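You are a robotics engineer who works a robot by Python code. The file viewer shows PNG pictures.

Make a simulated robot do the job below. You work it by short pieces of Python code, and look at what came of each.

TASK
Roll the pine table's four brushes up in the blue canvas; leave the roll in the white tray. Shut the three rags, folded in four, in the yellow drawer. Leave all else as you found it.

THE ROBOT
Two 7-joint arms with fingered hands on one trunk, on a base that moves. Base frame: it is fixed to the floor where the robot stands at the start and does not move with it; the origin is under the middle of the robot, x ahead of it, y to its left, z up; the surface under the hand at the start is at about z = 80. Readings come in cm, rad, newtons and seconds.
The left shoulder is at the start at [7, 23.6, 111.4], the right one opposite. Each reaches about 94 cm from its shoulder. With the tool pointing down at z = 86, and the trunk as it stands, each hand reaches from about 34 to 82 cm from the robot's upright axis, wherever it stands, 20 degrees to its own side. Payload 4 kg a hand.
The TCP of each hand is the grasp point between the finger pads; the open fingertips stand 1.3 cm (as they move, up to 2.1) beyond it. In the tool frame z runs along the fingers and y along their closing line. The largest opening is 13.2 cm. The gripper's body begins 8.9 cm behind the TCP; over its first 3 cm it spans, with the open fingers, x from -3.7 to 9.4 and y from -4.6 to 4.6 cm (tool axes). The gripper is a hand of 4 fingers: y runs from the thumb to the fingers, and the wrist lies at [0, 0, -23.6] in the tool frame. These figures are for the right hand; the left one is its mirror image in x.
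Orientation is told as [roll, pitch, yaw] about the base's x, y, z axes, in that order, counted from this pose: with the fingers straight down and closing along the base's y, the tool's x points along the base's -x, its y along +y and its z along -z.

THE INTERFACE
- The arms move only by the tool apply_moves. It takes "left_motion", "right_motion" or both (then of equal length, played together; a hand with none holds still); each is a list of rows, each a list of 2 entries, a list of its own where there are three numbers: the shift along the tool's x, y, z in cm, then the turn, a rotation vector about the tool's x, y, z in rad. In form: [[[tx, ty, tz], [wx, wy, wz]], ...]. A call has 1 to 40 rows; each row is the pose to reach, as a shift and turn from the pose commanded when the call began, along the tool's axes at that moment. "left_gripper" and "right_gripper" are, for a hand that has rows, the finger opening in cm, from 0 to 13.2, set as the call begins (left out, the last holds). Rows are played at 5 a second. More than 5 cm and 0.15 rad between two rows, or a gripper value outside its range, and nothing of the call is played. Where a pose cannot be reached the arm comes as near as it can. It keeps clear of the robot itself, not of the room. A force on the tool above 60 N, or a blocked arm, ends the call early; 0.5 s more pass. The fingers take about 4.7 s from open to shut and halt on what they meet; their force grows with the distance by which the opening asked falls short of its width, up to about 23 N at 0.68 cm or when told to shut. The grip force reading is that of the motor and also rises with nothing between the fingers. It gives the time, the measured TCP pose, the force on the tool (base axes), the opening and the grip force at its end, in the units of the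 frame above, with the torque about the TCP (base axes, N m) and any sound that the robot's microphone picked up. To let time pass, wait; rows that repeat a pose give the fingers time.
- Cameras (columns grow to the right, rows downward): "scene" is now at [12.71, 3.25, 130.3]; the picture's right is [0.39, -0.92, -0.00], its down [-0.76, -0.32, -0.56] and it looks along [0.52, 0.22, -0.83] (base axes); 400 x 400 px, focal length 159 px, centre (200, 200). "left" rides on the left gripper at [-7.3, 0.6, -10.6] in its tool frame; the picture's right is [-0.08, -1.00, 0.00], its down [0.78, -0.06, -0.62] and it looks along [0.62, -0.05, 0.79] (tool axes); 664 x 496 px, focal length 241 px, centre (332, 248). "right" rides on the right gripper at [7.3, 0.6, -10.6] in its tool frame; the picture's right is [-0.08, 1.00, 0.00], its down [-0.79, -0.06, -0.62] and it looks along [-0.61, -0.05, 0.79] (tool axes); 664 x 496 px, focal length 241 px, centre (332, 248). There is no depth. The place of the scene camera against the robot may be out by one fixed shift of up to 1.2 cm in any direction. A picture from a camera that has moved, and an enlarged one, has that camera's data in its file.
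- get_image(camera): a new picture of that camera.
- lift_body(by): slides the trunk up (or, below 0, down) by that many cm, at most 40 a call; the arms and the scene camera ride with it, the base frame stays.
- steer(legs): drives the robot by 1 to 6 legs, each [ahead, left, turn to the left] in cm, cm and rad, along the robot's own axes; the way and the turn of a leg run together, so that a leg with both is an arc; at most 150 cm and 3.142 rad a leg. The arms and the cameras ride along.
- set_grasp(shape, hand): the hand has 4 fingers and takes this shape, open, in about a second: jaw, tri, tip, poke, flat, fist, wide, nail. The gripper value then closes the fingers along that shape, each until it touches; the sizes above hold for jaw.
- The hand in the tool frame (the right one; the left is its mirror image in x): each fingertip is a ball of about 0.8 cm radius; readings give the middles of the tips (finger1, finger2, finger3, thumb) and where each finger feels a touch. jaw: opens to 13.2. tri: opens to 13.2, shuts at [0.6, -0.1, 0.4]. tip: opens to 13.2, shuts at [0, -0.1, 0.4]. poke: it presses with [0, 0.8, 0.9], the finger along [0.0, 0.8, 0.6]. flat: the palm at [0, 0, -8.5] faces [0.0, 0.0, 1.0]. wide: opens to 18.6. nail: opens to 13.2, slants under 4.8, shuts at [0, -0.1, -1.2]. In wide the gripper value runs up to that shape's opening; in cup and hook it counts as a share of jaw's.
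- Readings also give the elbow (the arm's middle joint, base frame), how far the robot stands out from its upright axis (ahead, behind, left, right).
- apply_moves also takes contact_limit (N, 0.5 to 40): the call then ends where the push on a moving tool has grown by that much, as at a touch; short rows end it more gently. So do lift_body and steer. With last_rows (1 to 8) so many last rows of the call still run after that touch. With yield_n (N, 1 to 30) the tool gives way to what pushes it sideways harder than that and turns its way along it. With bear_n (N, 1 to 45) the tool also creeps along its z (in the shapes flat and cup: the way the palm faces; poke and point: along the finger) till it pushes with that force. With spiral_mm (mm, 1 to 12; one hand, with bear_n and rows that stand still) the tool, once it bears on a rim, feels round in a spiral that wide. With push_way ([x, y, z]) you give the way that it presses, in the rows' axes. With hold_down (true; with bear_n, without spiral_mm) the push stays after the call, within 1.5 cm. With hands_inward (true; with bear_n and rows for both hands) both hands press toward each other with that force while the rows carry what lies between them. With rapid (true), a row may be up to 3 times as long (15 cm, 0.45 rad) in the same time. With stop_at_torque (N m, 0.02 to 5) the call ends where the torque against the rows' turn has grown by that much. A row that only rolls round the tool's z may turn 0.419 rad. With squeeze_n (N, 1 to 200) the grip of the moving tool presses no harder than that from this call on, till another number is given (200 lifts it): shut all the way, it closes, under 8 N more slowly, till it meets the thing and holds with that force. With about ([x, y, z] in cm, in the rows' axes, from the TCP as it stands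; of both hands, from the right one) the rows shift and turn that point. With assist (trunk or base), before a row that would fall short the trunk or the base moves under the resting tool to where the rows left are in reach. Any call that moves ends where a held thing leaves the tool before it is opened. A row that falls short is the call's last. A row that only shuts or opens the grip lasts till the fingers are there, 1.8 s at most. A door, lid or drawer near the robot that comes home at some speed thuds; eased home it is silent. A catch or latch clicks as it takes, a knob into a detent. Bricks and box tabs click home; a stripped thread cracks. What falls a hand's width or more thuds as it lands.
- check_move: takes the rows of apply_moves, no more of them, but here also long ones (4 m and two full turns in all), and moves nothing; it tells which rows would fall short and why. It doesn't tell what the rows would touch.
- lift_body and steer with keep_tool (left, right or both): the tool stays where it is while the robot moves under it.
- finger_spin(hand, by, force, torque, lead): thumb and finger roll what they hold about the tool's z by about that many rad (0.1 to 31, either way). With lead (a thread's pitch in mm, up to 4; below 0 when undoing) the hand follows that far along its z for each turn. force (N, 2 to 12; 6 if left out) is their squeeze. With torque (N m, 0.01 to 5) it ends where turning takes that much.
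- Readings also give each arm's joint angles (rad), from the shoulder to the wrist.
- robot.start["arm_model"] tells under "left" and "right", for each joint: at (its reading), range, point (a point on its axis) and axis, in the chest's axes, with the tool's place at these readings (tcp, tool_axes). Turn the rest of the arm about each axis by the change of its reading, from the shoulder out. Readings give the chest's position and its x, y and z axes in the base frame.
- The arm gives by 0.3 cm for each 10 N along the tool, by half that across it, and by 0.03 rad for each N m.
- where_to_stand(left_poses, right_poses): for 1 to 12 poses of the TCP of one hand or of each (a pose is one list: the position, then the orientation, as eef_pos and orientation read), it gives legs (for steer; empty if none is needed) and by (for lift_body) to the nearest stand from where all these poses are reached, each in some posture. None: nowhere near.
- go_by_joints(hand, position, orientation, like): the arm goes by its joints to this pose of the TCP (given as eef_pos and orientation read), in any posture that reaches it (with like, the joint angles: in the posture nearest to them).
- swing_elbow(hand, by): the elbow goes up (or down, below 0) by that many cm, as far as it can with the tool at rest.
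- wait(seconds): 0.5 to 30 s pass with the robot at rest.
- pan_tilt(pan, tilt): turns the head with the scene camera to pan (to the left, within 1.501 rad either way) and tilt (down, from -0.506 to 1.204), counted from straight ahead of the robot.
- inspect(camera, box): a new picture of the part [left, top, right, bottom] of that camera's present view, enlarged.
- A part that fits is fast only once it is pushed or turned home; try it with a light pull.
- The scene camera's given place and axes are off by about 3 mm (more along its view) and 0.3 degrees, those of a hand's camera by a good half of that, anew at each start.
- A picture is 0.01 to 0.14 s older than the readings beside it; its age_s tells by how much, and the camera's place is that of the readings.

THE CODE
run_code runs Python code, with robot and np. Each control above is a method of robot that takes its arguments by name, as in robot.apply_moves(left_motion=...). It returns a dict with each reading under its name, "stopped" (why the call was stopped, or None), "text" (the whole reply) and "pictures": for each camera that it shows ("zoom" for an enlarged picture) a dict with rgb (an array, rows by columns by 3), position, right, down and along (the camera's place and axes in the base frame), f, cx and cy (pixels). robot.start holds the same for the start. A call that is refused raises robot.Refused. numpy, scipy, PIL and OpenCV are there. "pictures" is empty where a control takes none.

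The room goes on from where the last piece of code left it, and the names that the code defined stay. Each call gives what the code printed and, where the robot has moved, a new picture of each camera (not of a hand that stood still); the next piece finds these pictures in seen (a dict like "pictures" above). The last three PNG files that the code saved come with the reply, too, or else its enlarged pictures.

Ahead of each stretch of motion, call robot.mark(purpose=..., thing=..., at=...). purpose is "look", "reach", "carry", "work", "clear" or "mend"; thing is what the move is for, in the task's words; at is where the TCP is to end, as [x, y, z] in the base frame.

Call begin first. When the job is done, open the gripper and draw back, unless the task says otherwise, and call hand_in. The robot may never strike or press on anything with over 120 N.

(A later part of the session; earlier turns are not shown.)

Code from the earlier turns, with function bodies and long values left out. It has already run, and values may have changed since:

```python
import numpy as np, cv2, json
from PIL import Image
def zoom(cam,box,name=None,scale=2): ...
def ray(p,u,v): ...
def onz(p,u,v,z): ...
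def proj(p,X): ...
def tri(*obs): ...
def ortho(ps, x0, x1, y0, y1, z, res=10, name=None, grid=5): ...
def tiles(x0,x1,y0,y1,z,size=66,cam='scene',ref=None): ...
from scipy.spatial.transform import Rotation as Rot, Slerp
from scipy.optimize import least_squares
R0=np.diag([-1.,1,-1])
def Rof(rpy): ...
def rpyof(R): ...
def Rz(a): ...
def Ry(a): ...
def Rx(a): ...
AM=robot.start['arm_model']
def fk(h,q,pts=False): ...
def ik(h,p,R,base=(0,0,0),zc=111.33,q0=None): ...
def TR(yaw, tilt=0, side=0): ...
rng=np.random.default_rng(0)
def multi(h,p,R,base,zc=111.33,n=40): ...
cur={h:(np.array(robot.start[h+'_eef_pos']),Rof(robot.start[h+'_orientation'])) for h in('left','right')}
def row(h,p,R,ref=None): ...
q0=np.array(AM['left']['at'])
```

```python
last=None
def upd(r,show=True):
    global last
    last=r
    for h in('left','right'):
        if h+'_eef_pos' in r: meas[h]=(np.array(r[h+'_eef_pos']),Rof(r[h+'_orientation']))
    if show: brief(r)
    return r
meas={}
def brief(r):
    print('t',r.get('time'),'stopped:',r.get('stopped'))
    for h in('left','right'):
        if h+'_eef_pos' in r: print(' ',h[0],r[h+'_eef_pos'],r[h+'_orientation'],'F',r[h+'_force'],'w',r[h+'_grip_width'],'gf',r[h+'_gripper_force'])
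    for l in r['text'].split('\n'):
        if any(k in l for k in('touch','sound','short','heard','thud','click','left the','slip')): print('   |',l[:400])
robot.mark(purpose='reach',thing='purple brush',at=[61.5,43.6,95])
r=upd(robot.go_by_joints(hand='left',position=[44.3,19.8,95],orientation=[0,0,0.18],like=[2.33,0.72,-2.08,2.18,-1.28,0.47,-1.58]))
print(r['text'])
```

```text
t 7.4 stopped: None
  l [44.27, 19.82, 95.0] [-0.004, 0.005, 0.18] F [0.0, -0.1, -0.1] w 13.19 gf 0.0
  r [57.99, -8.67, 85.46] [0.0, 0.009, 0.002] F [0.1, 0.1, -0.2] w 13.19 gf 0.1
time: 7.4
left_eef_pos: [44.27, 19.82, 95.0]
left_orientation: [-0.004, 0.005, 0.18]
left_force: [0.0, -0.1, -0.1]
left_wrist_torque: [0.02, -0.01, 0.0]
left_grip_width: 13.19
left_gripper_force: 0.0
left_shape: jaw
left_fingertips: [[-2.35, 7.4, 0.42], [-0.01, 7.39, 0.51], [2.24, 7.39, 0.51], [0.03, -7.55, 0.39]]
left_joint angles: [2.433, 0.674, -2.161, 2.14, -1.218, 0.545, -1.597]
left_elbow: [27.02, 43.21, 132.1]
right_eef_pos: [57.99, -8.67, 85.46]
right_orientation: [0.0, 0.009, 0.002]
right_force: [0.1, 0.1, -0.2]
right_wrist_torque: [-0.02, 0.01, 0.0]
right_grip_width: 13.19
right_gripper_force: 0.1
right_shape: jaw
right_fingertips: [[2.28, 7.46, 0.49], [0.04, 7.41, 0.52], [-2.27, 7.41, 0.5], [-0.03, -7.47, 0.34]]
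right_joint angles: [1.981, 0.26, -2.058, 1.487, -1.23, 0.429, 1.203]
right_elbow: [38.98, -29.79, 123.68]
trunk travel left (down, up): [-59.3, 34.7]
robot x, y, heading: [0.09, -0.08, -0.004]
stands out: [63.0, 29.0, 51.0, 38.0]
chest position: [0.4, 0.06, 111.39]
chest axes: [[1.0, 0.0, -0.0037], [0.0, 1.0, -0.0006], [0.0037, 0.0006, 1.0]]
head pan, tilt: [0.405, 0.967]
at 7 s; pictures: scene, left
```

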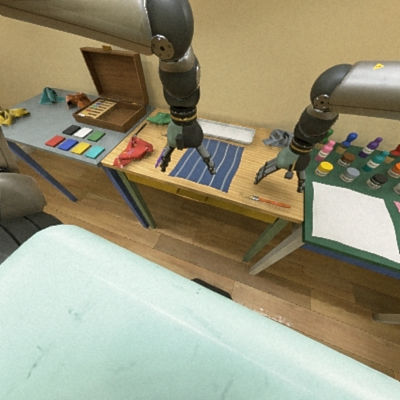

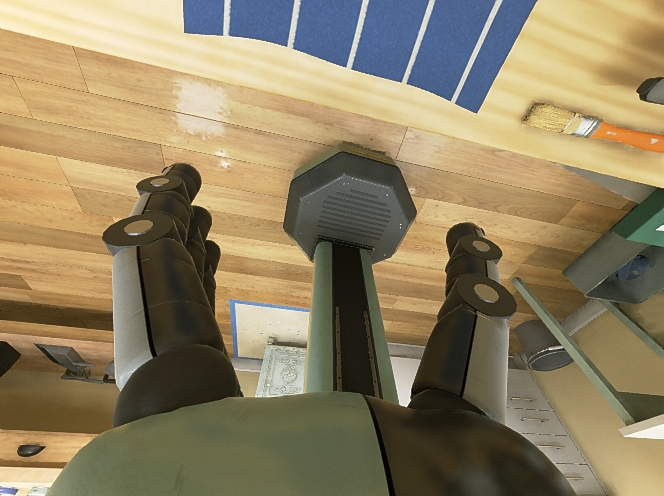

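```python
V0={'red':zoom('scene',[105,125,165,185]),'green':zoom('scene',[135,95,195,155]),'black':zoom('scene',[110,105,170,165]),'grey':zoom('scene',[250,110,310,170]),'drawer':zoom('scene',[160,170,230,240])}
V0['Lcam']=seen['left']
robot.mark(purpose='reach',thing='brushes',at=[61.5,43.6,95])
r=upd(robot.steer(legs=[[18.3,21.7,0.044]],keep_tool='right'))
print(r['robot x, y, heading'],r['chest position'],r['right_joint angles'])
robot.mark(purpose='look',thing='pine table',at=r['left_eef_pos'])
r=upd(robot.pan_tilt(pan=0.0,tilt=0.95))
```

```text
t 13.6 stopped: None
  l [61.28, 43.71, 95.03] [-0.002, 0.005, 0.224] F [0.1, 0.0, 0.2] w 13.19 gf 0.0
  r [58.1, -8.68, 85.41] [0.002, 0.005, 0.002] F [0.1, 0.0, 0.0] w 13.19 gf 0.0
[18.07, 22.24, 0.046] [18.24, 22.02, 111.43] [2.243, 1.166, -2.164, 2.311, -1.428, 0.209, 1.126]
t 14.9 stopped: None
  l [61.26, 43.69, 95.03] [-0.002, 0.005, 0.224] F [-0.2, 0.1, -0.1] w 13.19 gf 0.2
  r [58.09, -8.7, 85.42] [0.002, 0.005, 0.002] F [0.1, -0.1, -0.3] w 13.19 gf 0.0
at 15 s; pictures: scene, left, 032_zoom.png, 033_zoom.png, 034_zoom.png
```

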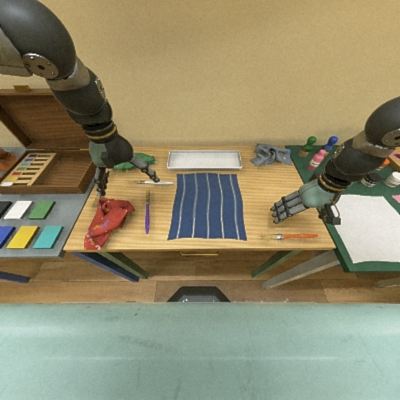

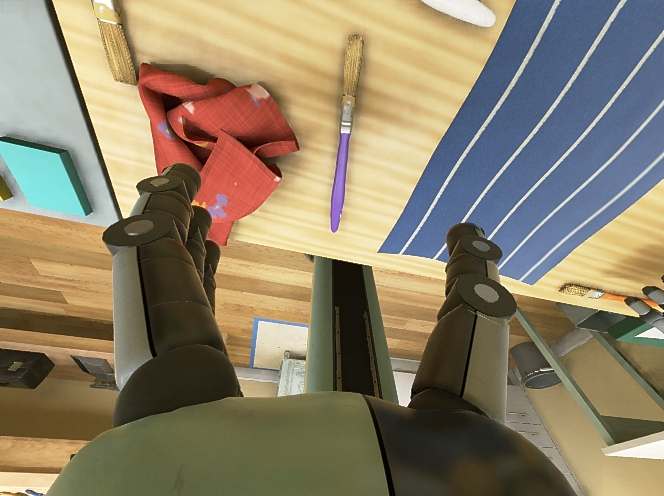

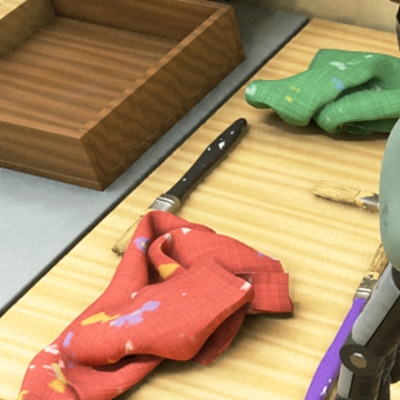

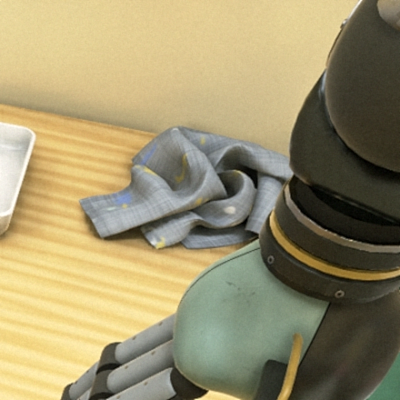

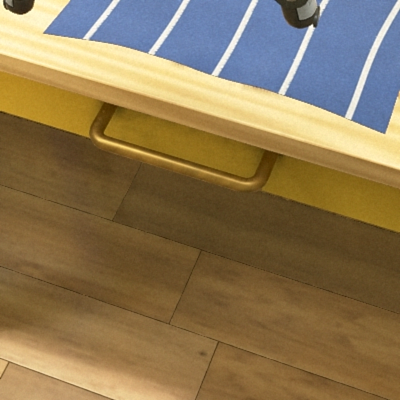

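```python
T1=tiles(42,104,-24,74,80)
ortho(T1,40,105,-25,78,80,res=13,name='a.png')
ortho([seen['left']],44,80,20,72,80,res=20,name='b.png')
V1={'drawer':zoom('scene',[165,225,235,275],'c.png',2)}
print(T1[0]['position'])
```

```text
[ 31.22  22.57 130.54]
at 15 s; pictures: a.png, b.png, c.png
```

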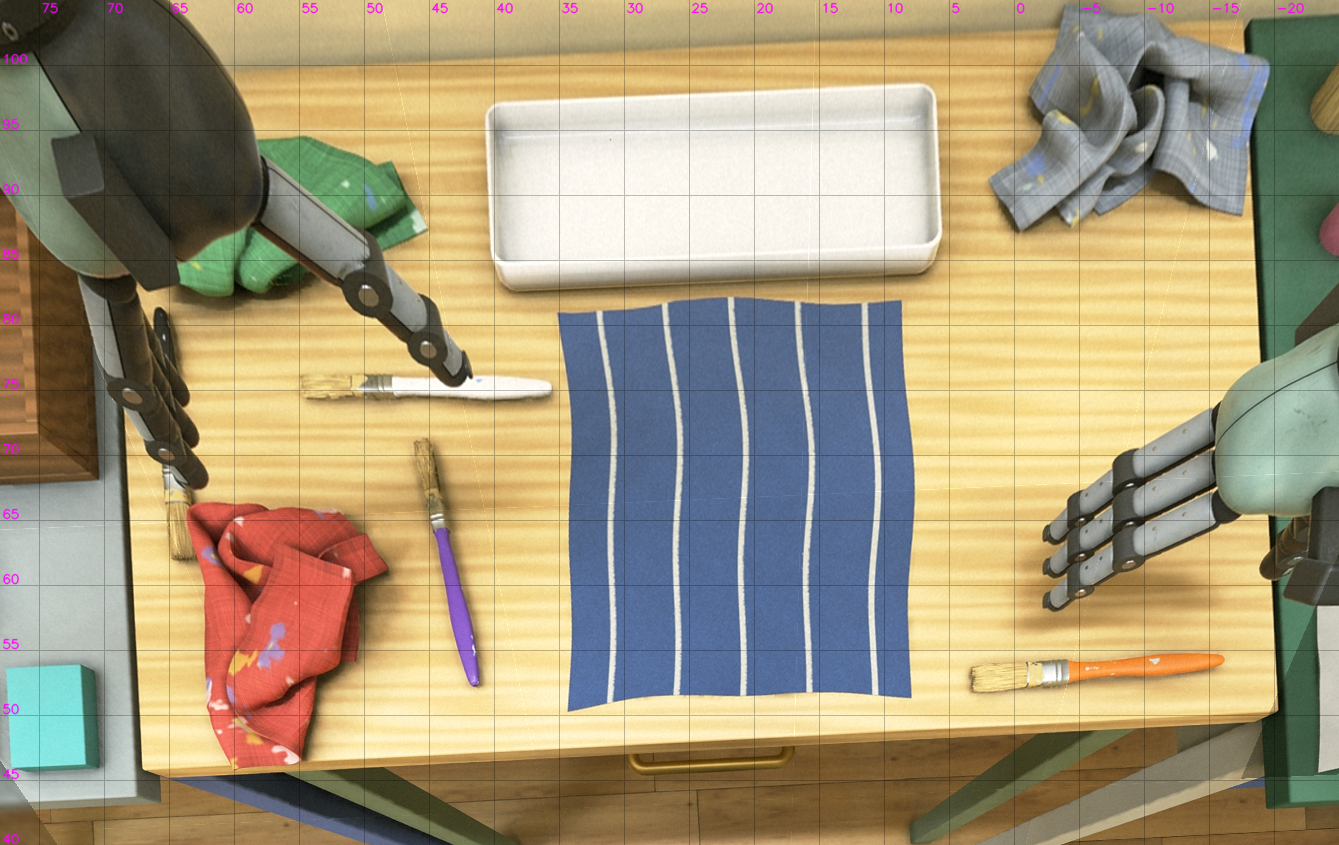

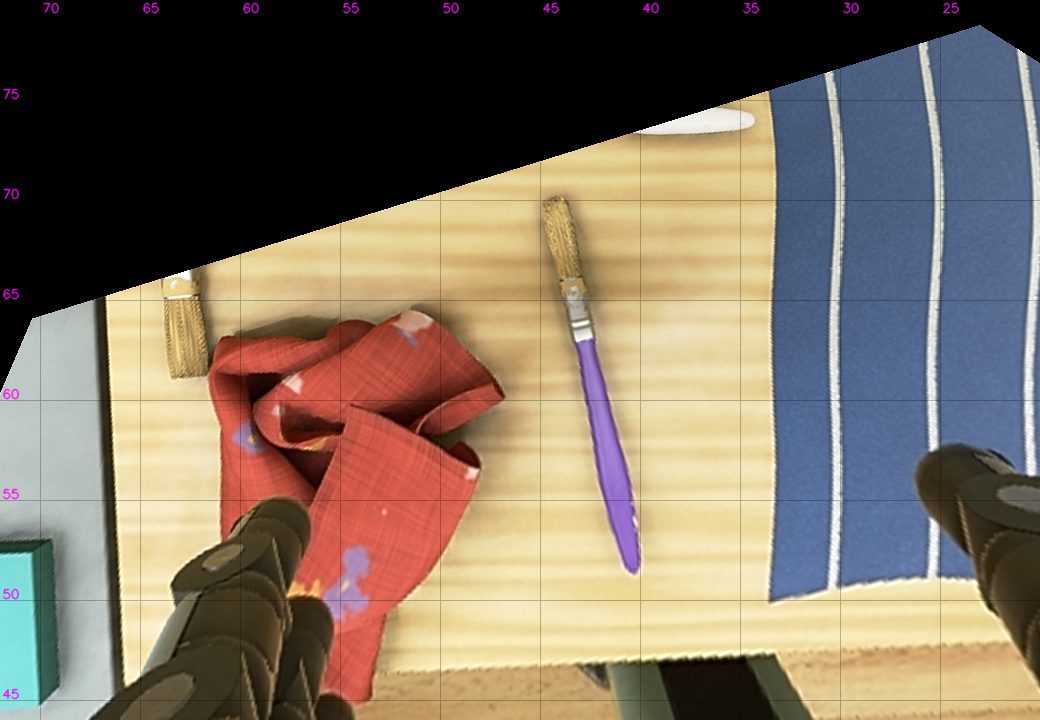

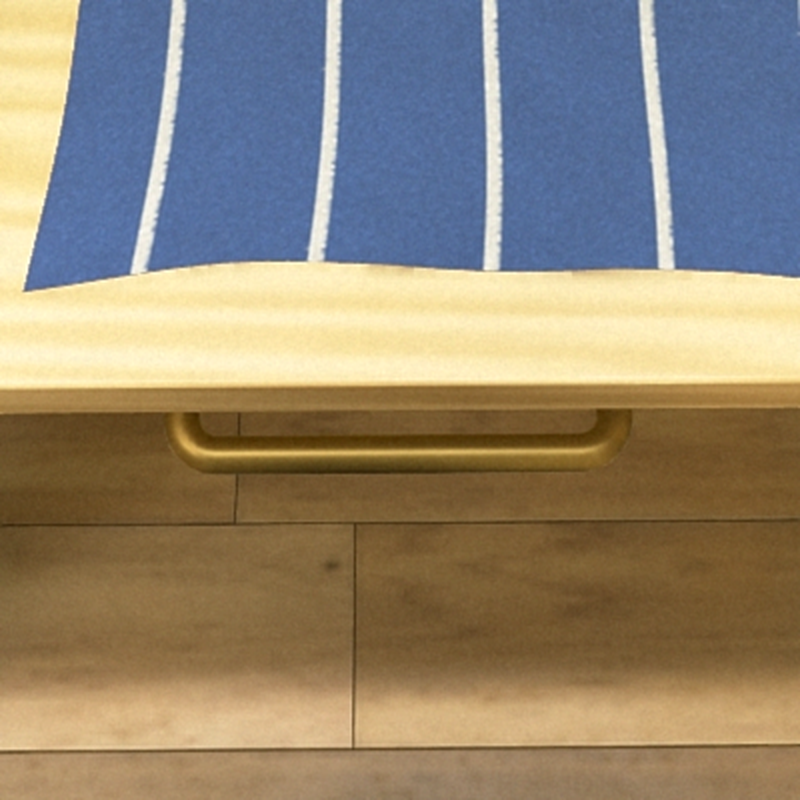

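```python
def tips(h,r=None):
    r=r or last
    return np.array(r[h+'_eef_pos'])+np.array(r[h+'_fingertips'])@Rof(r[h+'_orientation']).T
def showtips(p,hs,r=None,name='a.png',scale=2,extra=()):
    im=cv2.resize(p['rgb'],None,fx=scale,fy=scale,interpolation=cv2.INTER_CUBIC)
    for h in hs:
        for X in tips(h,r):
            u,v=proj(p,X)*scale;d=(X-p['position'])@p['along']
            cv2.circle(im,(int(round(u)),int(round(v))),int(0.8*p['f']*scale/d),(255,0,0),1,cv2.LINE_AA)
    for X in extra:
        u,v=proj(p,X)*scale;cv2.drawMarker(im,(int(round(u)),int(round(v))),(255,0,255),cv2.MARKER_CROSS,10,1)
    if name: Image.fromarray(im).save(name)
    return im
pa=zoom('scene',[90,140,165,205]);pb=zoom('scene',[265,170,345,235])
showtips(pa,['left'],name='a.png');showtips(pb,['right'],name='b.png')
showtips(seen['left'],['left'],name='c.png');
```

```text
at 15 s; pictures: a.png, b.png, c.png
```

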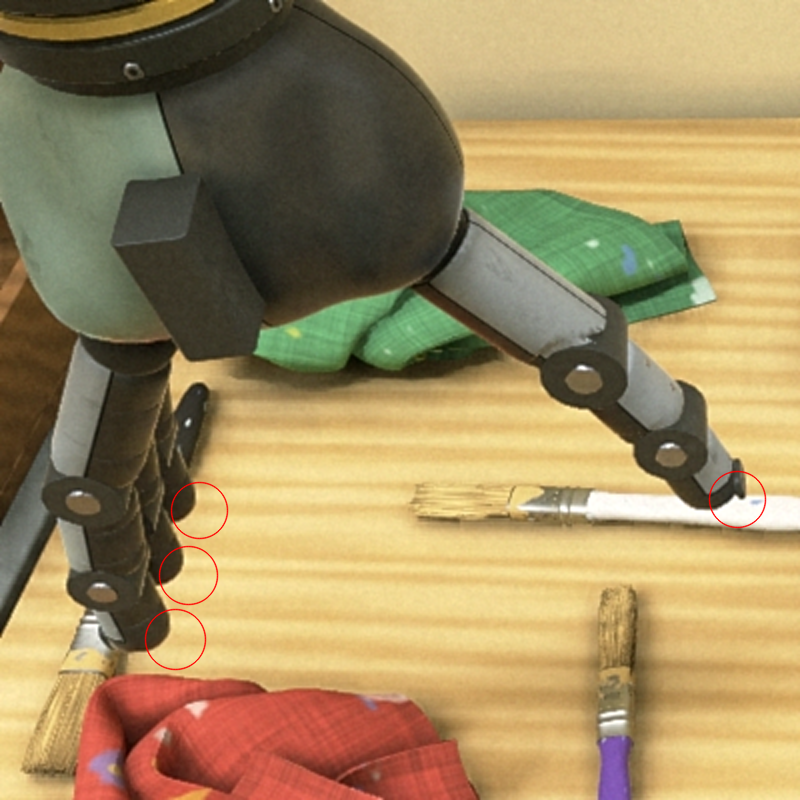

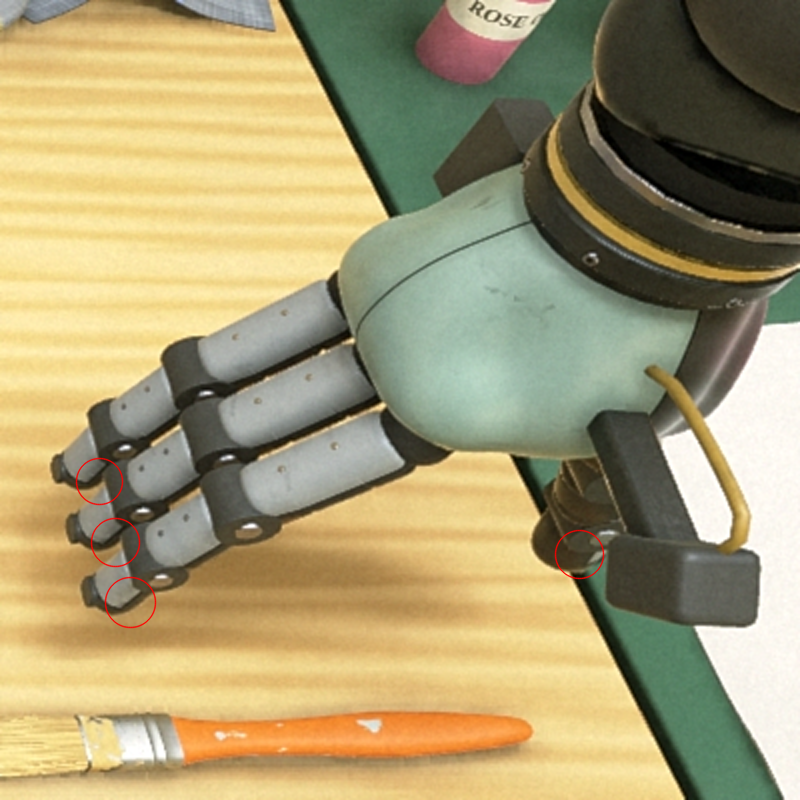

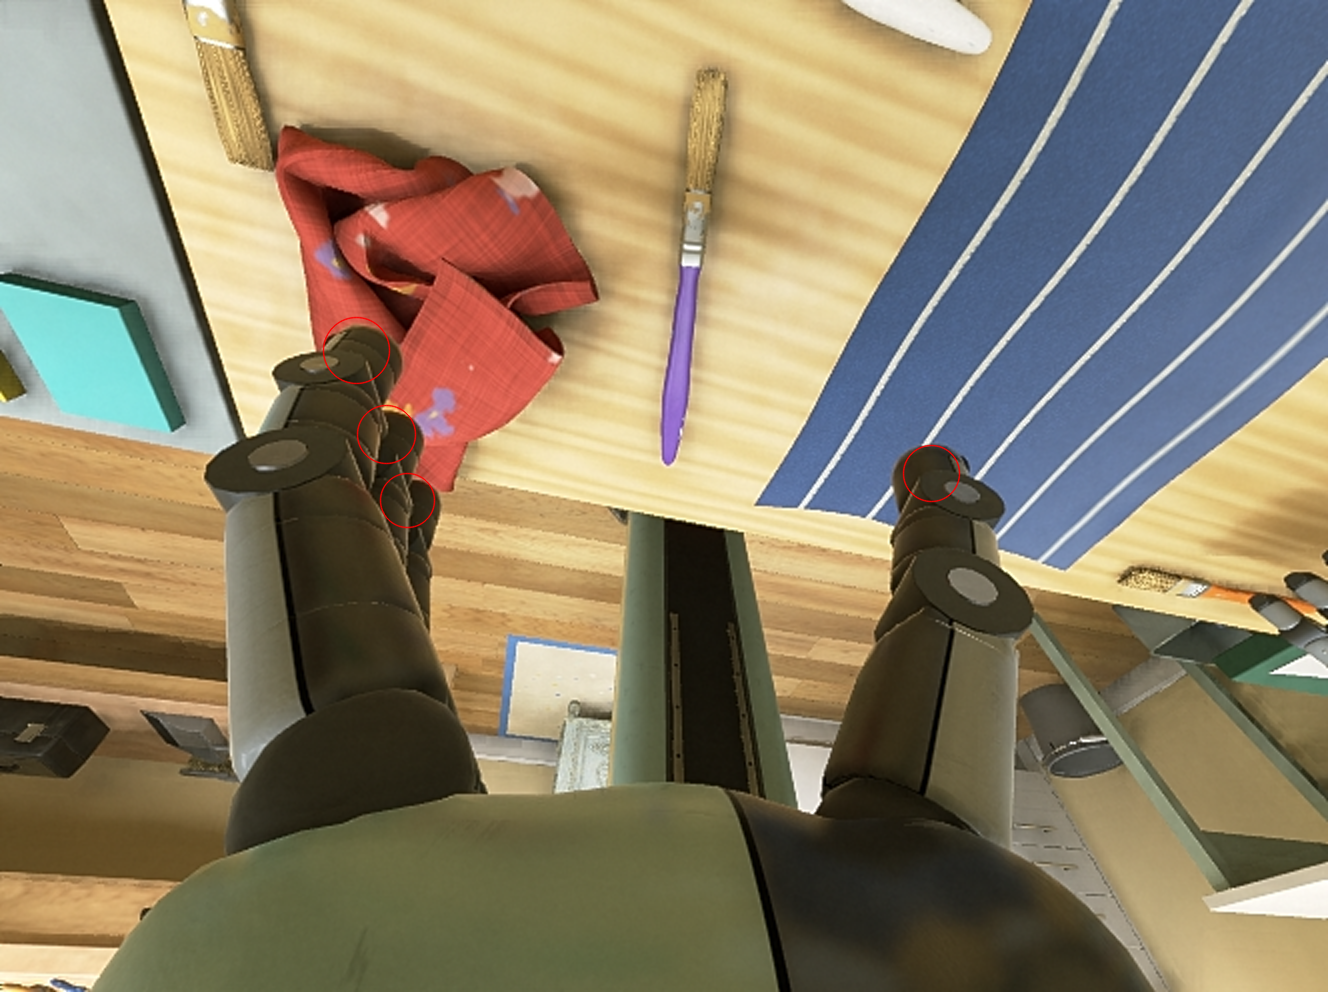

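```python
CAL=[]
for p,h,uvs in((pa,'left',[(143,622),(156,558),(168,493),(708,483)]),(pb,'right',[(113,590),(97,528),(80,467),(557,540)])):
    X=tips(h);pr=proj(p,X)*2
    for uv in uvs:
        i=np.argmin(np.linalg.norm(pr-(np.array(uv)+[25,15]),axis=1));CAL.append((p,X[i],np.array(uv)/2))
def res(d): return np.r_[np.concatenate([(proj(p,X-d)-uv)*((X-p['position'])@p['along'])/p['f'] for p,X,uv in CAL]),0.05*d]
s=least_squares(res,np.zeros(3));print(s.x,s.fun.round(2))
SH=s.x.copy()
def fix(p):
    if p.get('fixed'): return p
    q=dict(p);q['position']=np.array(p['position'])+SH;q['fixed']=True;return q
_zoom=zoom
def zoom(cam,box,name=None,scale=2):
    p=_zoom(cam,box,name,scale);return fix(p) if cam=='scene' else p
def shot(cam):
    p=robot.get_image(camera=cam)['pictures'][cam];return fix(p) if cam=='scene' else p
def smap(x0,x1,y0,y1,z=80,res=14,name='a.png',size=66):
    T=tiles(x0,x1,y0,y1,z,size=size,ref=shot('scene'));ortho(T,x0,x1,y0,y1,z,res,name);return T
T1f=[fix(p) for p in T1]
ortho(T1f,44,84,20,72,80.3,res=20,name='a.png')
ortho([seen['left']],44,84,20,72,80.3,res=20,name='b.png')
ortho([shot('right')],44,64,-22,12,80.3,res=20,name='c1.png');ortho(T1f,44,64,-22,12,80.3,res=20,name='c2.png')
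Image.fromarray(np.vstack([np.array(Image.open('c1.png')),np.array(Image.open('c2.png'))])).save('c.png')
import os;os.remove('c1.png');os.remove('c2.png')
```

```text
[-0.23 -0.75 -0.43] [-0.01 -0.01  0.02 -0.    0.01  0.    0.03 -0.02 -0.1  -0.03 -0.07  0.01 -0.03  0.04  0.14  0.02 -0.01 -0.04 -0.02]
at 15 s; pictures: a.png, b.png, c.png
```

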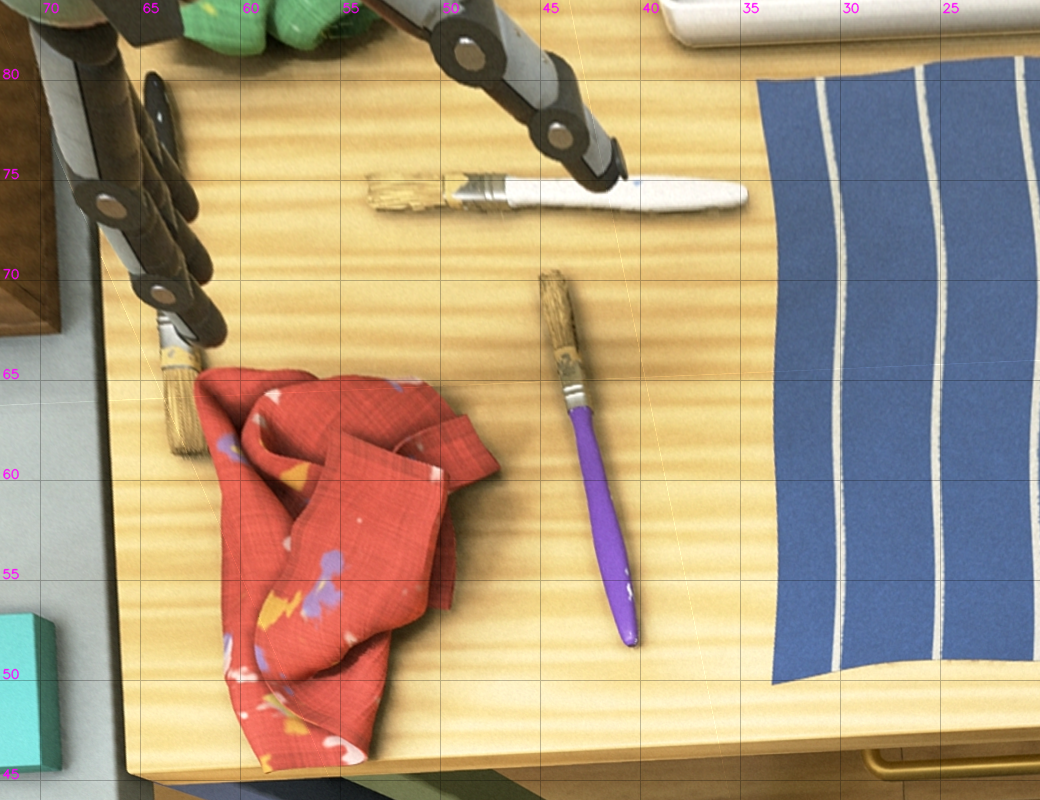

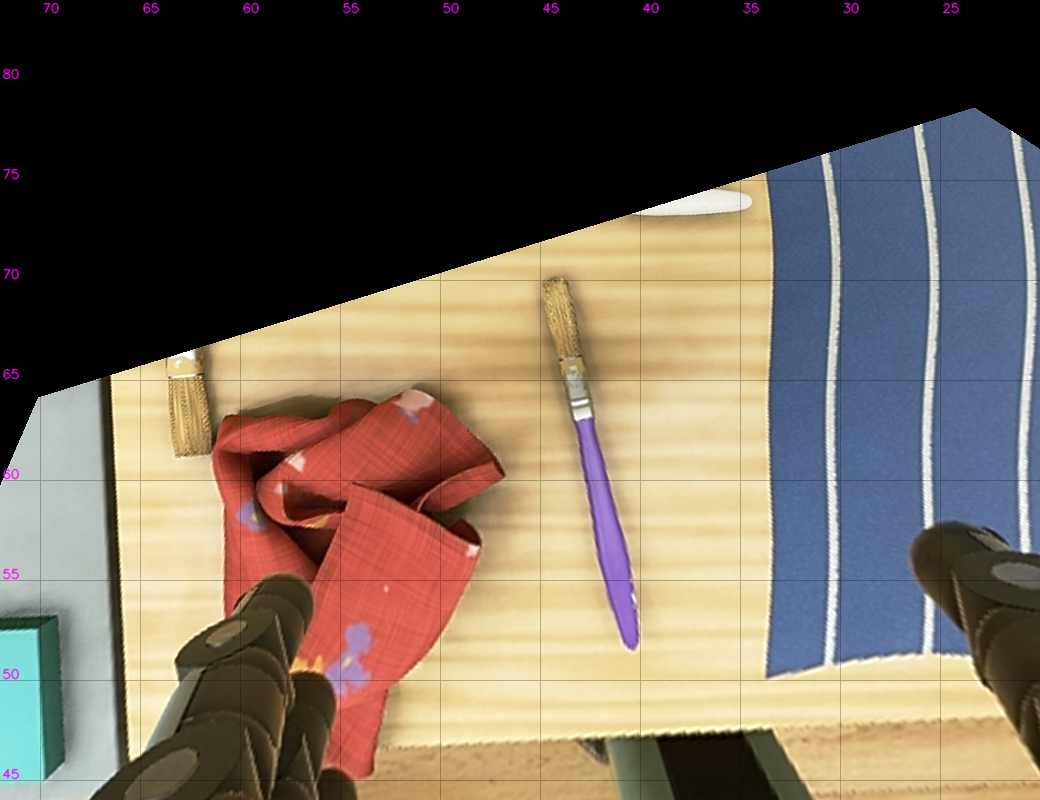

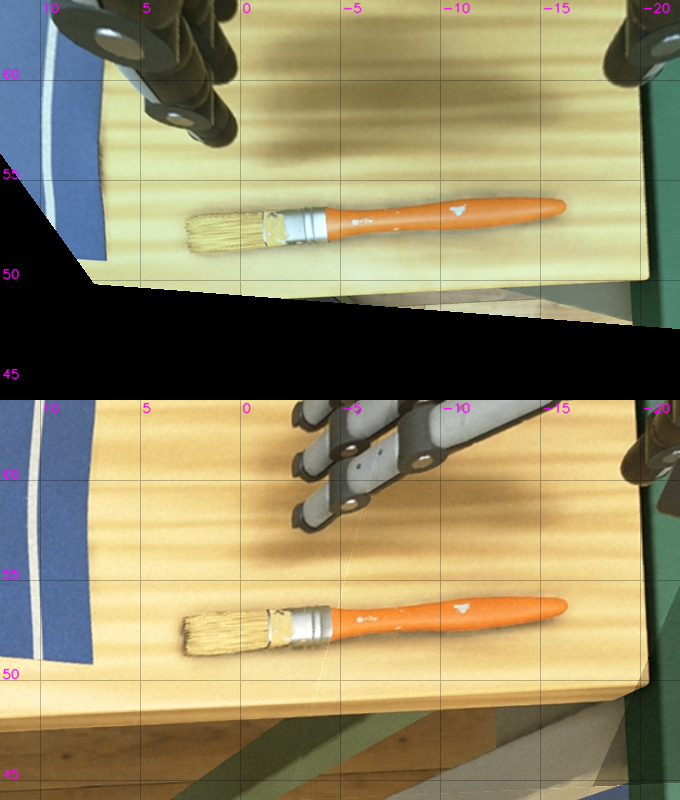

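```python
from scipy.interpolate import PchipInterpolator
def P(x,y,z,yaw,tilt=0,side=0): return (np.array([x,y,z],float),TR(yaw,tilt,side))
def dense(h,wps,smooth=True,start=None):
    W=[start or meas[h]]+list(wps)
    ps=np.array([w[0] for w in W]);Rs=Rot.from_matrix(np.array([w[1] for w in W]))
    ang=np.array([(Rs[i].inv()*Rs[i+1]).magnitude() for i in range(len(W)-1)])
    d=np.maximum(np.maximum(np.linalg.norm(np.diff(ps,axis=0),axis=1),ang*28),1e-3)
    return ps,Rs,d
def plan(paths,step=3.0,nmin=1,ease=True,smooth=True,sync=True,start=None):
    D={h:dense(h,w,start=(start or {}).get(h)) for h,w in paths.items()}
    if sync and len({len(v[2]) for v in D.values()})==1:
        dm=np.max([v[2] for v in D.values()],axis=0);D={h:(v[0],v[1],dm) for h,v in D.items()}
    L=max(v[2].sum() for v in D.values())
    n=max(nmin,int(np.ceil(L/step))+(2 if ease and L>step else 0))
    while True:
        if ease and n>=4:
            v=np.ones(n);v[0]=v[-1]=.35;v[1]=v[-2]=.75
        else: v=np.ones(n)
        s=np.cumsum(v)/v.sum();out={};ok=True
        for h,(ps,Rs,d) in D.items():
            t=np.r_[0,np.cumsum(d)]/d.sum();t[-1]=1;s=np.clip(s,0,1)
            pp=PchipInterpolator(t,ps)(s) if smooth and len(t)>2 else np.stack([np.interp(s,t,ps[:,k]) for k in range(3)],1)
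            RR=Slerp(t,Rs)(s)
            pa_=np.vstack([ps[:1],pp]);Ra=Rot.concatenate([Rs[0],RR])
            if np.linalg.norm(np.diff(pa_,axis=0),axis=1).max()>4.8 or (Ra[:-1].inv()*Ra[1:]).magnitude().max()>.142: ok=False
            out[h]=list(zip(pp,RR.as_matrix()))
        if ok: return out
        n+=1
def play(poses,lg=None,rg=None,check=False,show=True,**kw):
    n=len(next(iter(poses.values())))
    for i0 in range(0,n,40):
        a={h+'_motion':[row(h,p,R,meas[h]) for p,R in ps[i0:i0+40]] for h,ps in poses.items()}
        if check:
            print(robot.check_move(**a)['text']);continue
        if lg is not None: a['left_gripper']=float(lg)
        if rg is not None: a['right_gripper']=float(rg)
        r=upd(robot.apply_moves(**a,**kw),show and (i0+40>=n))
        if r['stopped']:
            if not(show and i0+40>=n): brief(r)
            break
    return None if check else r
def go(left=None,right=None,step=3.0,nmin=1,hold=0,ease=True,smooth=True,sync=True,**kw):
    paths={h:(w if isinstance(w,list) else [w]) for h,w in(('left',left),('right',right)) if w is not None}
    poses=plan(paths,step,nmin,ease,smooth,sync)
    for h in poses: poses[h]+= [poses[h][-1]]*hold
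    return play(poses,**kw)
def still(hs,n=1,lg=None,rg=None,show=True,**kw):
    a={h+'_motion':[[[0,0,0],[0,0,0]]]*n for h in hs}
    if lg is not None: a['left_gripper']=float(lg)
    if rg is not None: a['right_gripper']=float(rg)
    return upd(robot.apply_moves(**a,**kw),show)
def off(h,dx=0,dy=0,dz=0): return (meas[h][0]+[dx,dy,dz],meas[h][1])
def mark(purpose,thing,at): robot.mark(purpose=purpose,thing=thing,at=[float(round(a,1)) for a in at])
PI=np.pi
mark('reach','purple and orange brushes',[60.9,42.4,83.6])
r=go(left=[P(61,42.8,89,.2),P(60.9,42.4,83.6,.2)],right=[P(55,-7.5,86,1.0),P(53.0,-6.8,83.6,PI/2+.074)],lg=3.6,rg=3.6,nmin=17)
print(r['left_fingertips'],r['right_fingertips'],r['left_joint angles'],r['right_joint angles'])
```

```text
t 19.0 stopped: None
  l [60.92, 42.41, 83.67] [0.0, 0.0, 0.197] F [0.0, -0.2, 0.1] w 3.57 gf 0.0
  r [52.98, -6.78, 83.63] [0.002, -0.004, 1.644] F [0.4, -0.1, 0.0] w 3.67 gf 0.0
[[-2.31, 2.6, 0.43], [0.03, 2.57, 0.53], [2.29, 2.64, 0.52], [-0.05, -2.76, 0.45]] [[2.23, 2.6, 0.48], [-0.03, 2.58, 0.47], [-2.31, 2.62, 0.45], [0.0, -2.69, 0.38]] [2.152, 0.651, -2.178, 2.173, -1.126, 0.244, -1.55] [2.236, 1.199, -2.175, 2.503, -1.401, 0.155, -0.353]
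at 19 s; pictures: scene, right, left
```

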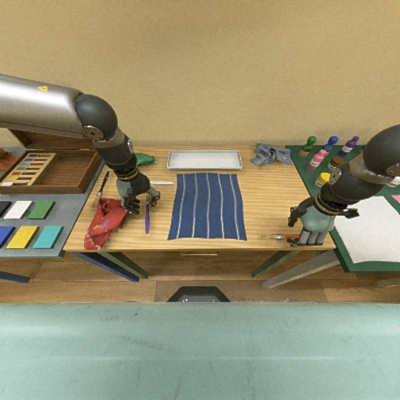

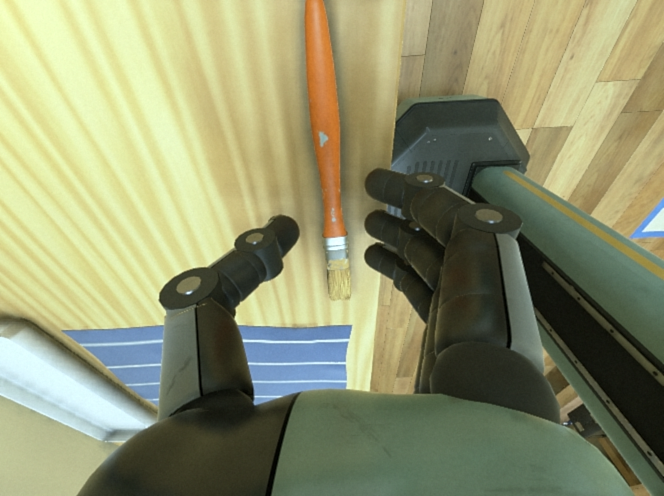

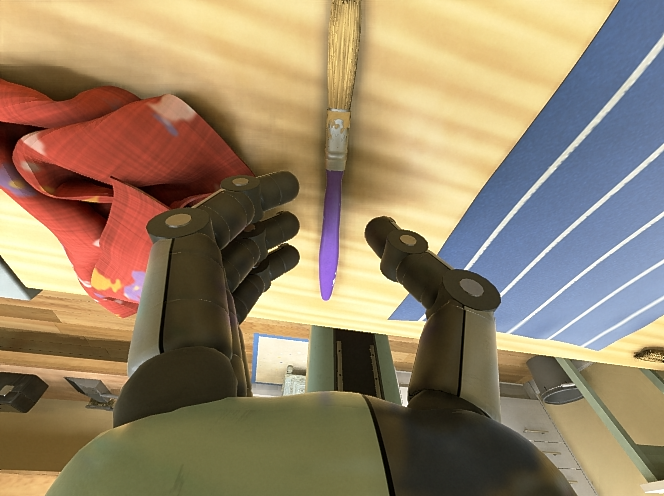

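```python
def tool_pt(p,h,u,v,xt):
    o,d=ray(p,u,v);p0,R=meas[h];o=R.T@(o-p0);d=R.T@d;return o+d*(xt-o[0])/d[0]
Lc=seen['left']
print([tool_pt(Lc,'left',*uv,-3.15) for uv in[(180,220),(238,183)]],[tool_pt(Lc,'left',*uv,-0.9) for uv in[(472,288),(407,240)]])
mark('reach','purple and orange brushes',[60.9,42.4,81.3])
r=go(left=P(60.9,42.4,81.7,.2),right=P(53.0,-6.8,81.7,PI/2+.074),step=1.0,ease=False)
r=still(['left','right'],4,bear_n=2.5)
print(r['text'])
```

```text
[array([-3.15,  4.67, -4.53]), array([-3.15,  3.84, -1.69])] [array([-0.9 , -5.24, -4.46]), array([-0.9 , -3.48, -1.61])]
t 20.6 stopped: None
  l [60.95, 42.57, 81.59] [-0.002, 0.0, 0.199] F [0.0, -0.2, 0.1] w 3.57 gf 0.1
  r [52.97, -6.79, 81.73] [-0.005, 0.005, 1.644] F [0.2, 0.0, -0.4] w 3.67 gf 0.0
t 21.7 stopped: None
  l [60.9, 42.54, 81.29] [-0.002, 0.0, 0.197] F [0.1, 0.0, 0.5] w 3.57 gf 0.1
  r [52.92, -6.73, 81.41] [-0.005, 0.005, 1.644] F [0.0, 0.1, -0.3] w 3.67 gf 0.0
time: 21.7
left_eef_pos: [60.9, 42.54, 81.29]
left_orientation: [-0.002, 0.0, 0.197]
left_force: [0.1, 0.0, 0.5]
left_mean force: [0.0, 0.0, 0.24]
left_wrist_torque: [0.03, 0.01, -0.01]
left_grip_width: 3.57
left_gripper_force: 0.1
left_shape: jaw
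left_fingertips: [[-2.31, 2.6, 0.43], [0.03, 2.57, 0.53], [2.29, 2.64, 0.52], [-0.05, -2.76, 0.45]]
left_joint angles: [2.098, 0.646, -2.197, 2.162, -1.103, 0.187, -1.559]
left_elbow: [49.21, 65.91, 124.5]
right_eef_pos: [52.92, -6.73, 81.41]
right_orientation: [-0.005, 0.005, 1.644]
right_force: [0.0, 0.1, -0.3]
right_mean force: [0.13, 0.02, -0.25]
right_wrist_torque: [-0.02, -0.01, -0.01]
right_grip_width: 3.67
right_gripper_force: 0.0
right_shape: jaw
right_fingertips: [[2.23, 2.6, 0.48], [-0.03, 2.58, 0.47], [-2.31, 2.62, 0.45], [0.0, -2.69, 0.38]]
right_joint angles: [2.169, 1.189, -2.197, 2.499, -1.367, 0.068, -0.347]
right_elbow: [41.0, -31.81, 118.49]
left joints allow a turn about the tool's z of: [1.396, -4.538]
right joints allow a turn about the tool's z of: [3.316, -2.618]
trunk travel left (down, up): [-59.4, 34.6]
robot x, y, heading: [18.07, 22.23, 0.046]
stands out: [54.0, 29.0, 50.0, 62.0]
chest position: [18.22, 22.0, 111.37]
chest axes: [[0.999, 0.045, -0.0028], [-0.045, 0.999, 0.0006], [0.0029, -0.0004, 1.0]]
head pan, tilt: [-0.002, 0.949]
at 22 s; pictures: scene, right, left
```

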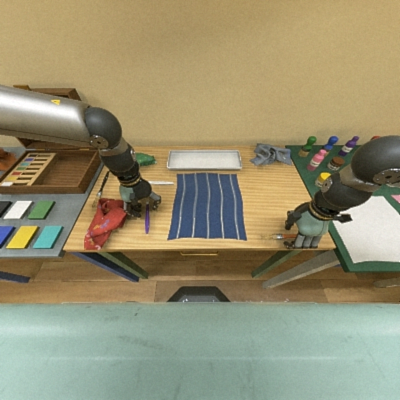

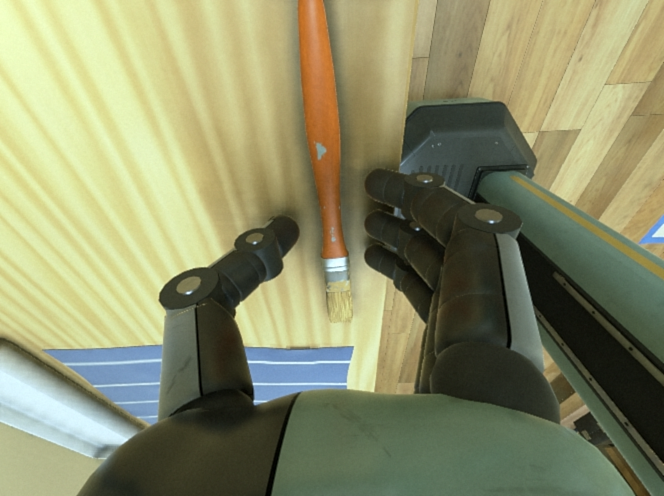

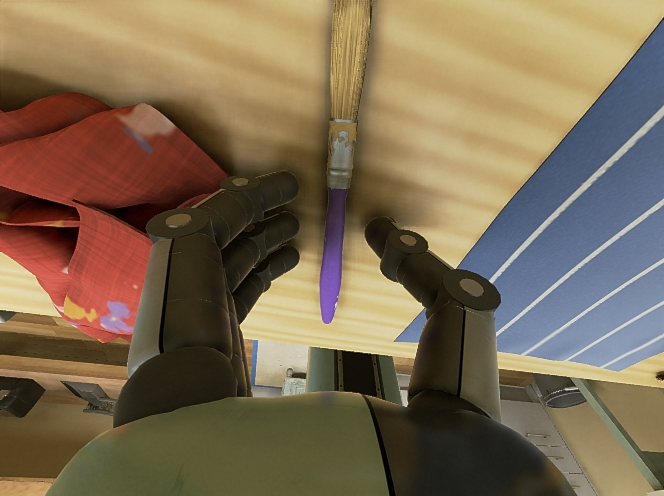

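```python
r=still(['left','right'],6,bear_n=2.5)
print(r['left_mean force'],r['right_mean force'],r['left_fingertips'],r['right_fingertips'])
```

```text
t 23.2 stopped: None
  l [60.9, 42.53, 81.27] [0.0, 0.0, 0.197] F [0.6, -0.1, 1.8] w 3.6 gf 0.2
  r [52.96, -6.77, 81.28] [-0.002, 0.003, 1.644] F [-0.6, 0.0, 3.4] w 3.67 gf 0.1
   | left_touch: [[-2.21, 2.63, 1.52], [0.16, 2.58, 1.39], [2.65, 2.62, 1.43], -]
   | right_touch: [-, -, [-2.37, 2.46, 1.4], -]
[0.1, 0.04, 2.42] [-0.25, 0.0, 1.89] [[-2.31, 2.6, 0.43], [0.03, 2.57, 0.53], [2.29, 2.64, 0.52], [-0.05, -2.76, 0.45]] [[2.23, 2.6, 0.48], [-0.03, 2.58, 0.47], [-2.31, 2.62, 0.45], [0.0, -2.69, 0.38]]
at 23 s; pictures: scene
```

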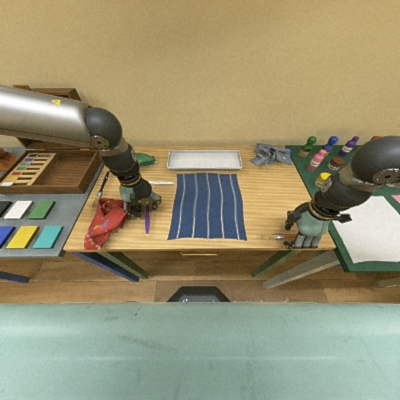

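```python
ZT=81.3
r=still(['left','right'],7,lg=0,rg=0,squeeze_n=9)
print(r['left_fingertips'],r['right_fingertips'])
mark('carry','purple and orange brushes',[60.9,42.4,85])
r=go(left=off('left',dz=3.5),right=off('right',dz=3.5),step=1.2,ease=False)
```

```text
t 26.6 stopped: None
  l [60.95, 42.56, 81.29] [-0.002, 0.0, 0.197] F [0.1, -0.1, 2.7] w 0.37 gf 4.5
  r [52.97, -6.8, 81.29] [-0.005, 0.005, 1.644] F [-0.5, 0.0, 2.8] w 0.65 gf 4.9
   | left_touch: [[-2.41, 0.3, 0.82], [-0.01, 0.23, 0.87], [2.39, 0.3, 0.8], [0.04, -0.62, 0.75]]
   | right_touch: [[2.34, 0.46, 0.9], [0.01, 0.2, 0.84], [-2.44, 0.57, 0.97], [-0.03, -0.78, 0.76]]
[[-2.35, 0.88, 0.54], [-0.04, 0.73, 0.41], [2.34, 0.96, 0.47], [0.01, -1.38, 0.37]] [[2.28, 1.03, 0.47], [0.06, 0.77, 0.51], [-2.3, 1.08, 0.43], [0.03, -1.42, 0.26]]
t 27.4 stopped: stopped in row 3 (left hand): the held thing left the tool; the commanded pose is now the measured one
  l [60.89, 42.57, 84.13] [-0.002, 0.0, 0.197] F [0.0, -0.1, 0.0] w 0.0 gf 0.1
  r [52.9, -6.79, 84.19] [-0.005, 0.005, 1.644] F [0.0, -0.1, -0.5] w 0.03 gf 0.1
   | stopped in row 3 (left hand): the held thing left the tool; the commanded pose is now the measured one
at 27 s; pictures: scene, right, left
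```

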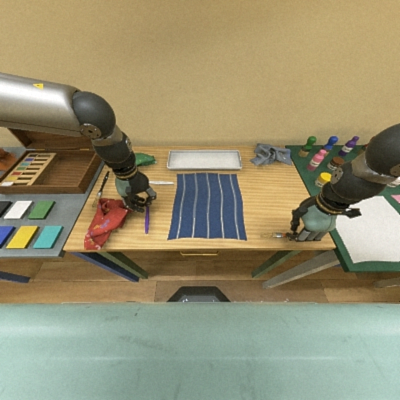

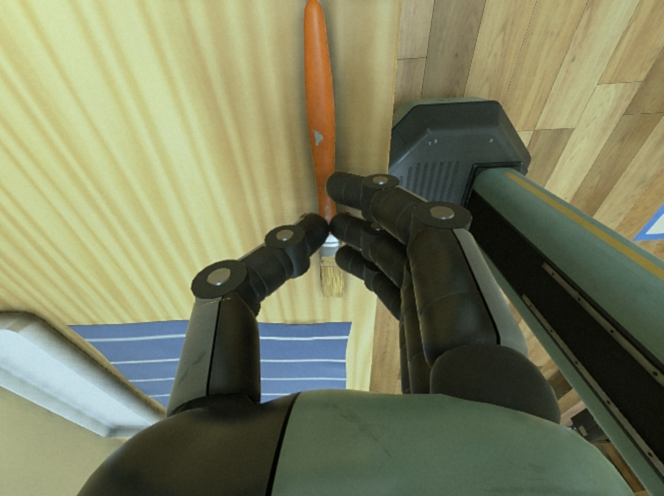

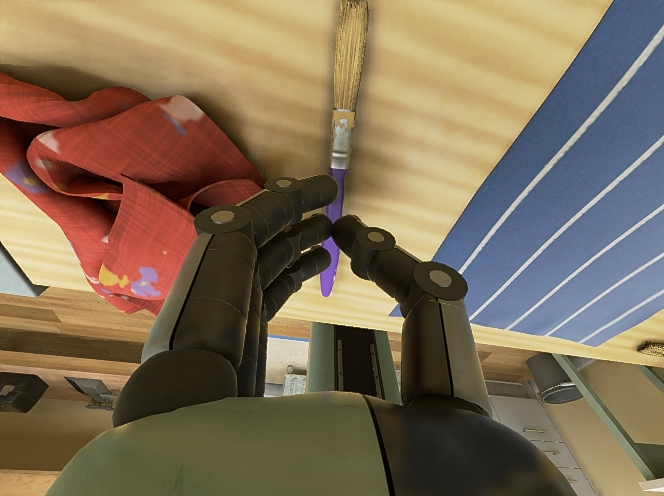

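```python
mark('mend','purple and orange brushes',[60.9,42.4,87.5])
r=go(left=off('left',dz=3.3),step=2,ease=False,show=False)
r=upd(robot.set_grasp(shape='nail',hand='left'),False)
r=upd(robot.set_grasp(shape='nail',hand='right'))
print(r['left_fingertips'],r['right_fingertips'])
Lc=shot('left');Rc=shot('right')
a=ortho([Lc],48,74,34,52,80.3,res=25,name='a.png');b=ortho([Rc],46,60,-20,6,80.3,res=25,name='b.png')
```

```text
t 30.1 stopped: None
  l [60.93, 42.57, 87.46] [-0.002, 0.0, 0.197] F [0.0, -0.1, 0.0] w 13.19 gf 0.2
  r [52.93, -6.8, 84.14] [-0.005, 0.005, 1.644] F [0.0, 0.0, -0.5] w 13.19 gf 0.2
[[-2.38, 10.29, -1.14], [-0.02, 7.33, 0.54], [2.27, 10.26, -1.25], [-0.02, -7.53, 0.37]] [[2.26, 9.84, -0.91], [0.06, 6.87, 0.62], [-2.24, 9.52, -0.51], [0.03, -6.97, 0.65]]
at 30 s; pictures: scene, right, left, a.png, b.png
```

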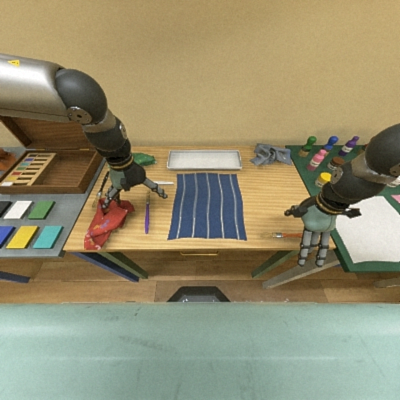

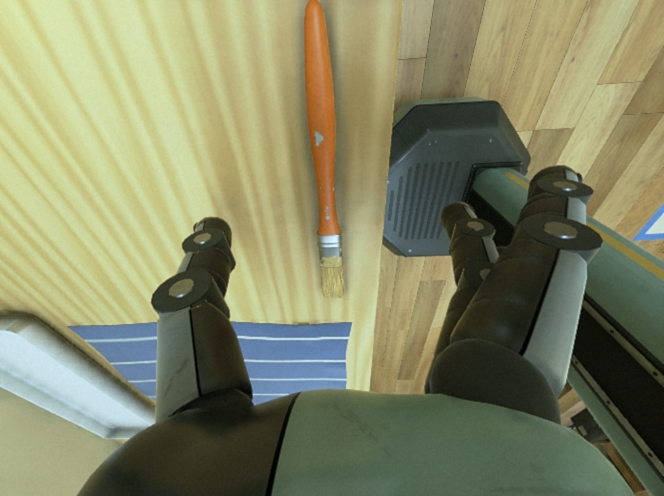

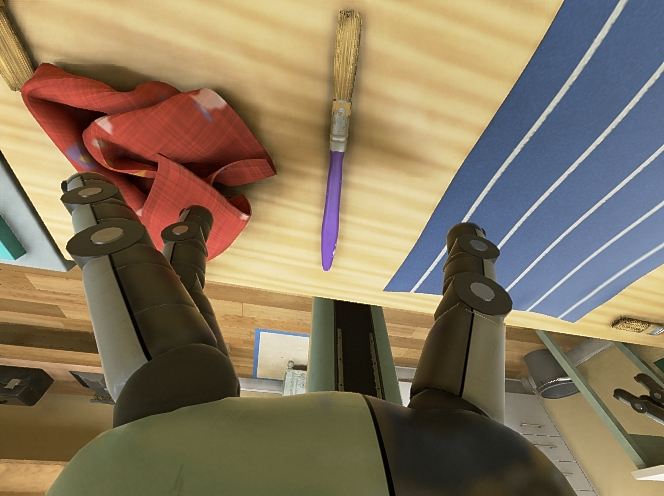

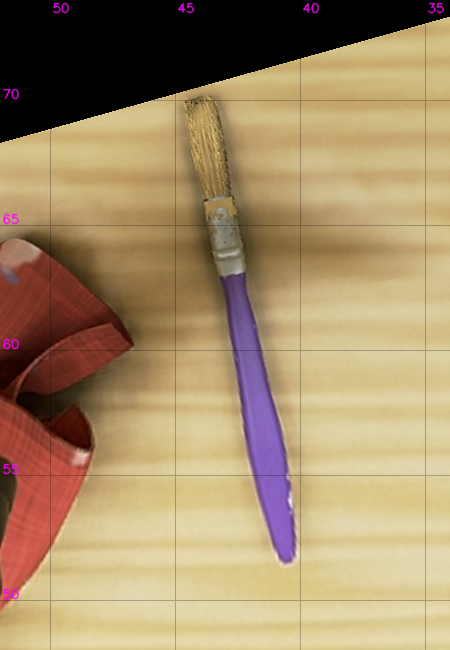

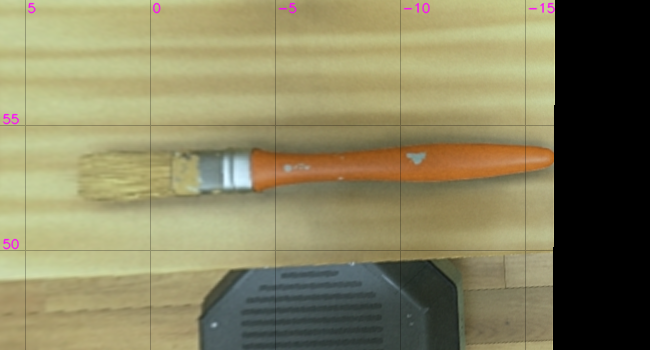

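```python
mark('reach','purple and orange brushes',[60.9,42.3,85.5])
r=go(left=P(60.9,42.3,86,.2),right=P(53.2,-6.3,83,PI/2+.074),lg=2.6,rg=2.6,nmin=18,ease=False)
print(r['left_fingertips'],r['right_fingertips'])
pa=zoom('scene',[95,160,175,240],'a.png')
```

```text
t 36.5 stopped: None
  l [60.96, 42.27, 85.98] [-0.002, 0.0, 0.197] F [0.1, 0.1, 0.1] w 2.55 gf 0.1
  r [53.21, -6.31, 83.02] [-0.005, 0.005, 1.644] F [-0.1, 0.0, -0.2] w 2.62 gf 0.1
[[-2.28, 10.21, -1.19], [-0.04, 2.04, -1.08], [2.28, 10.35, -1.3], [0.04, -2.32, -1.29]] [[2.27, 10.12, -1.21], [0.03, 2.09, -1.1], [-2.19, 10.24, -1.26], [-0.01, -2.27, -1.19]]
at 36 s; pictures: scene, right, left, a.png
```

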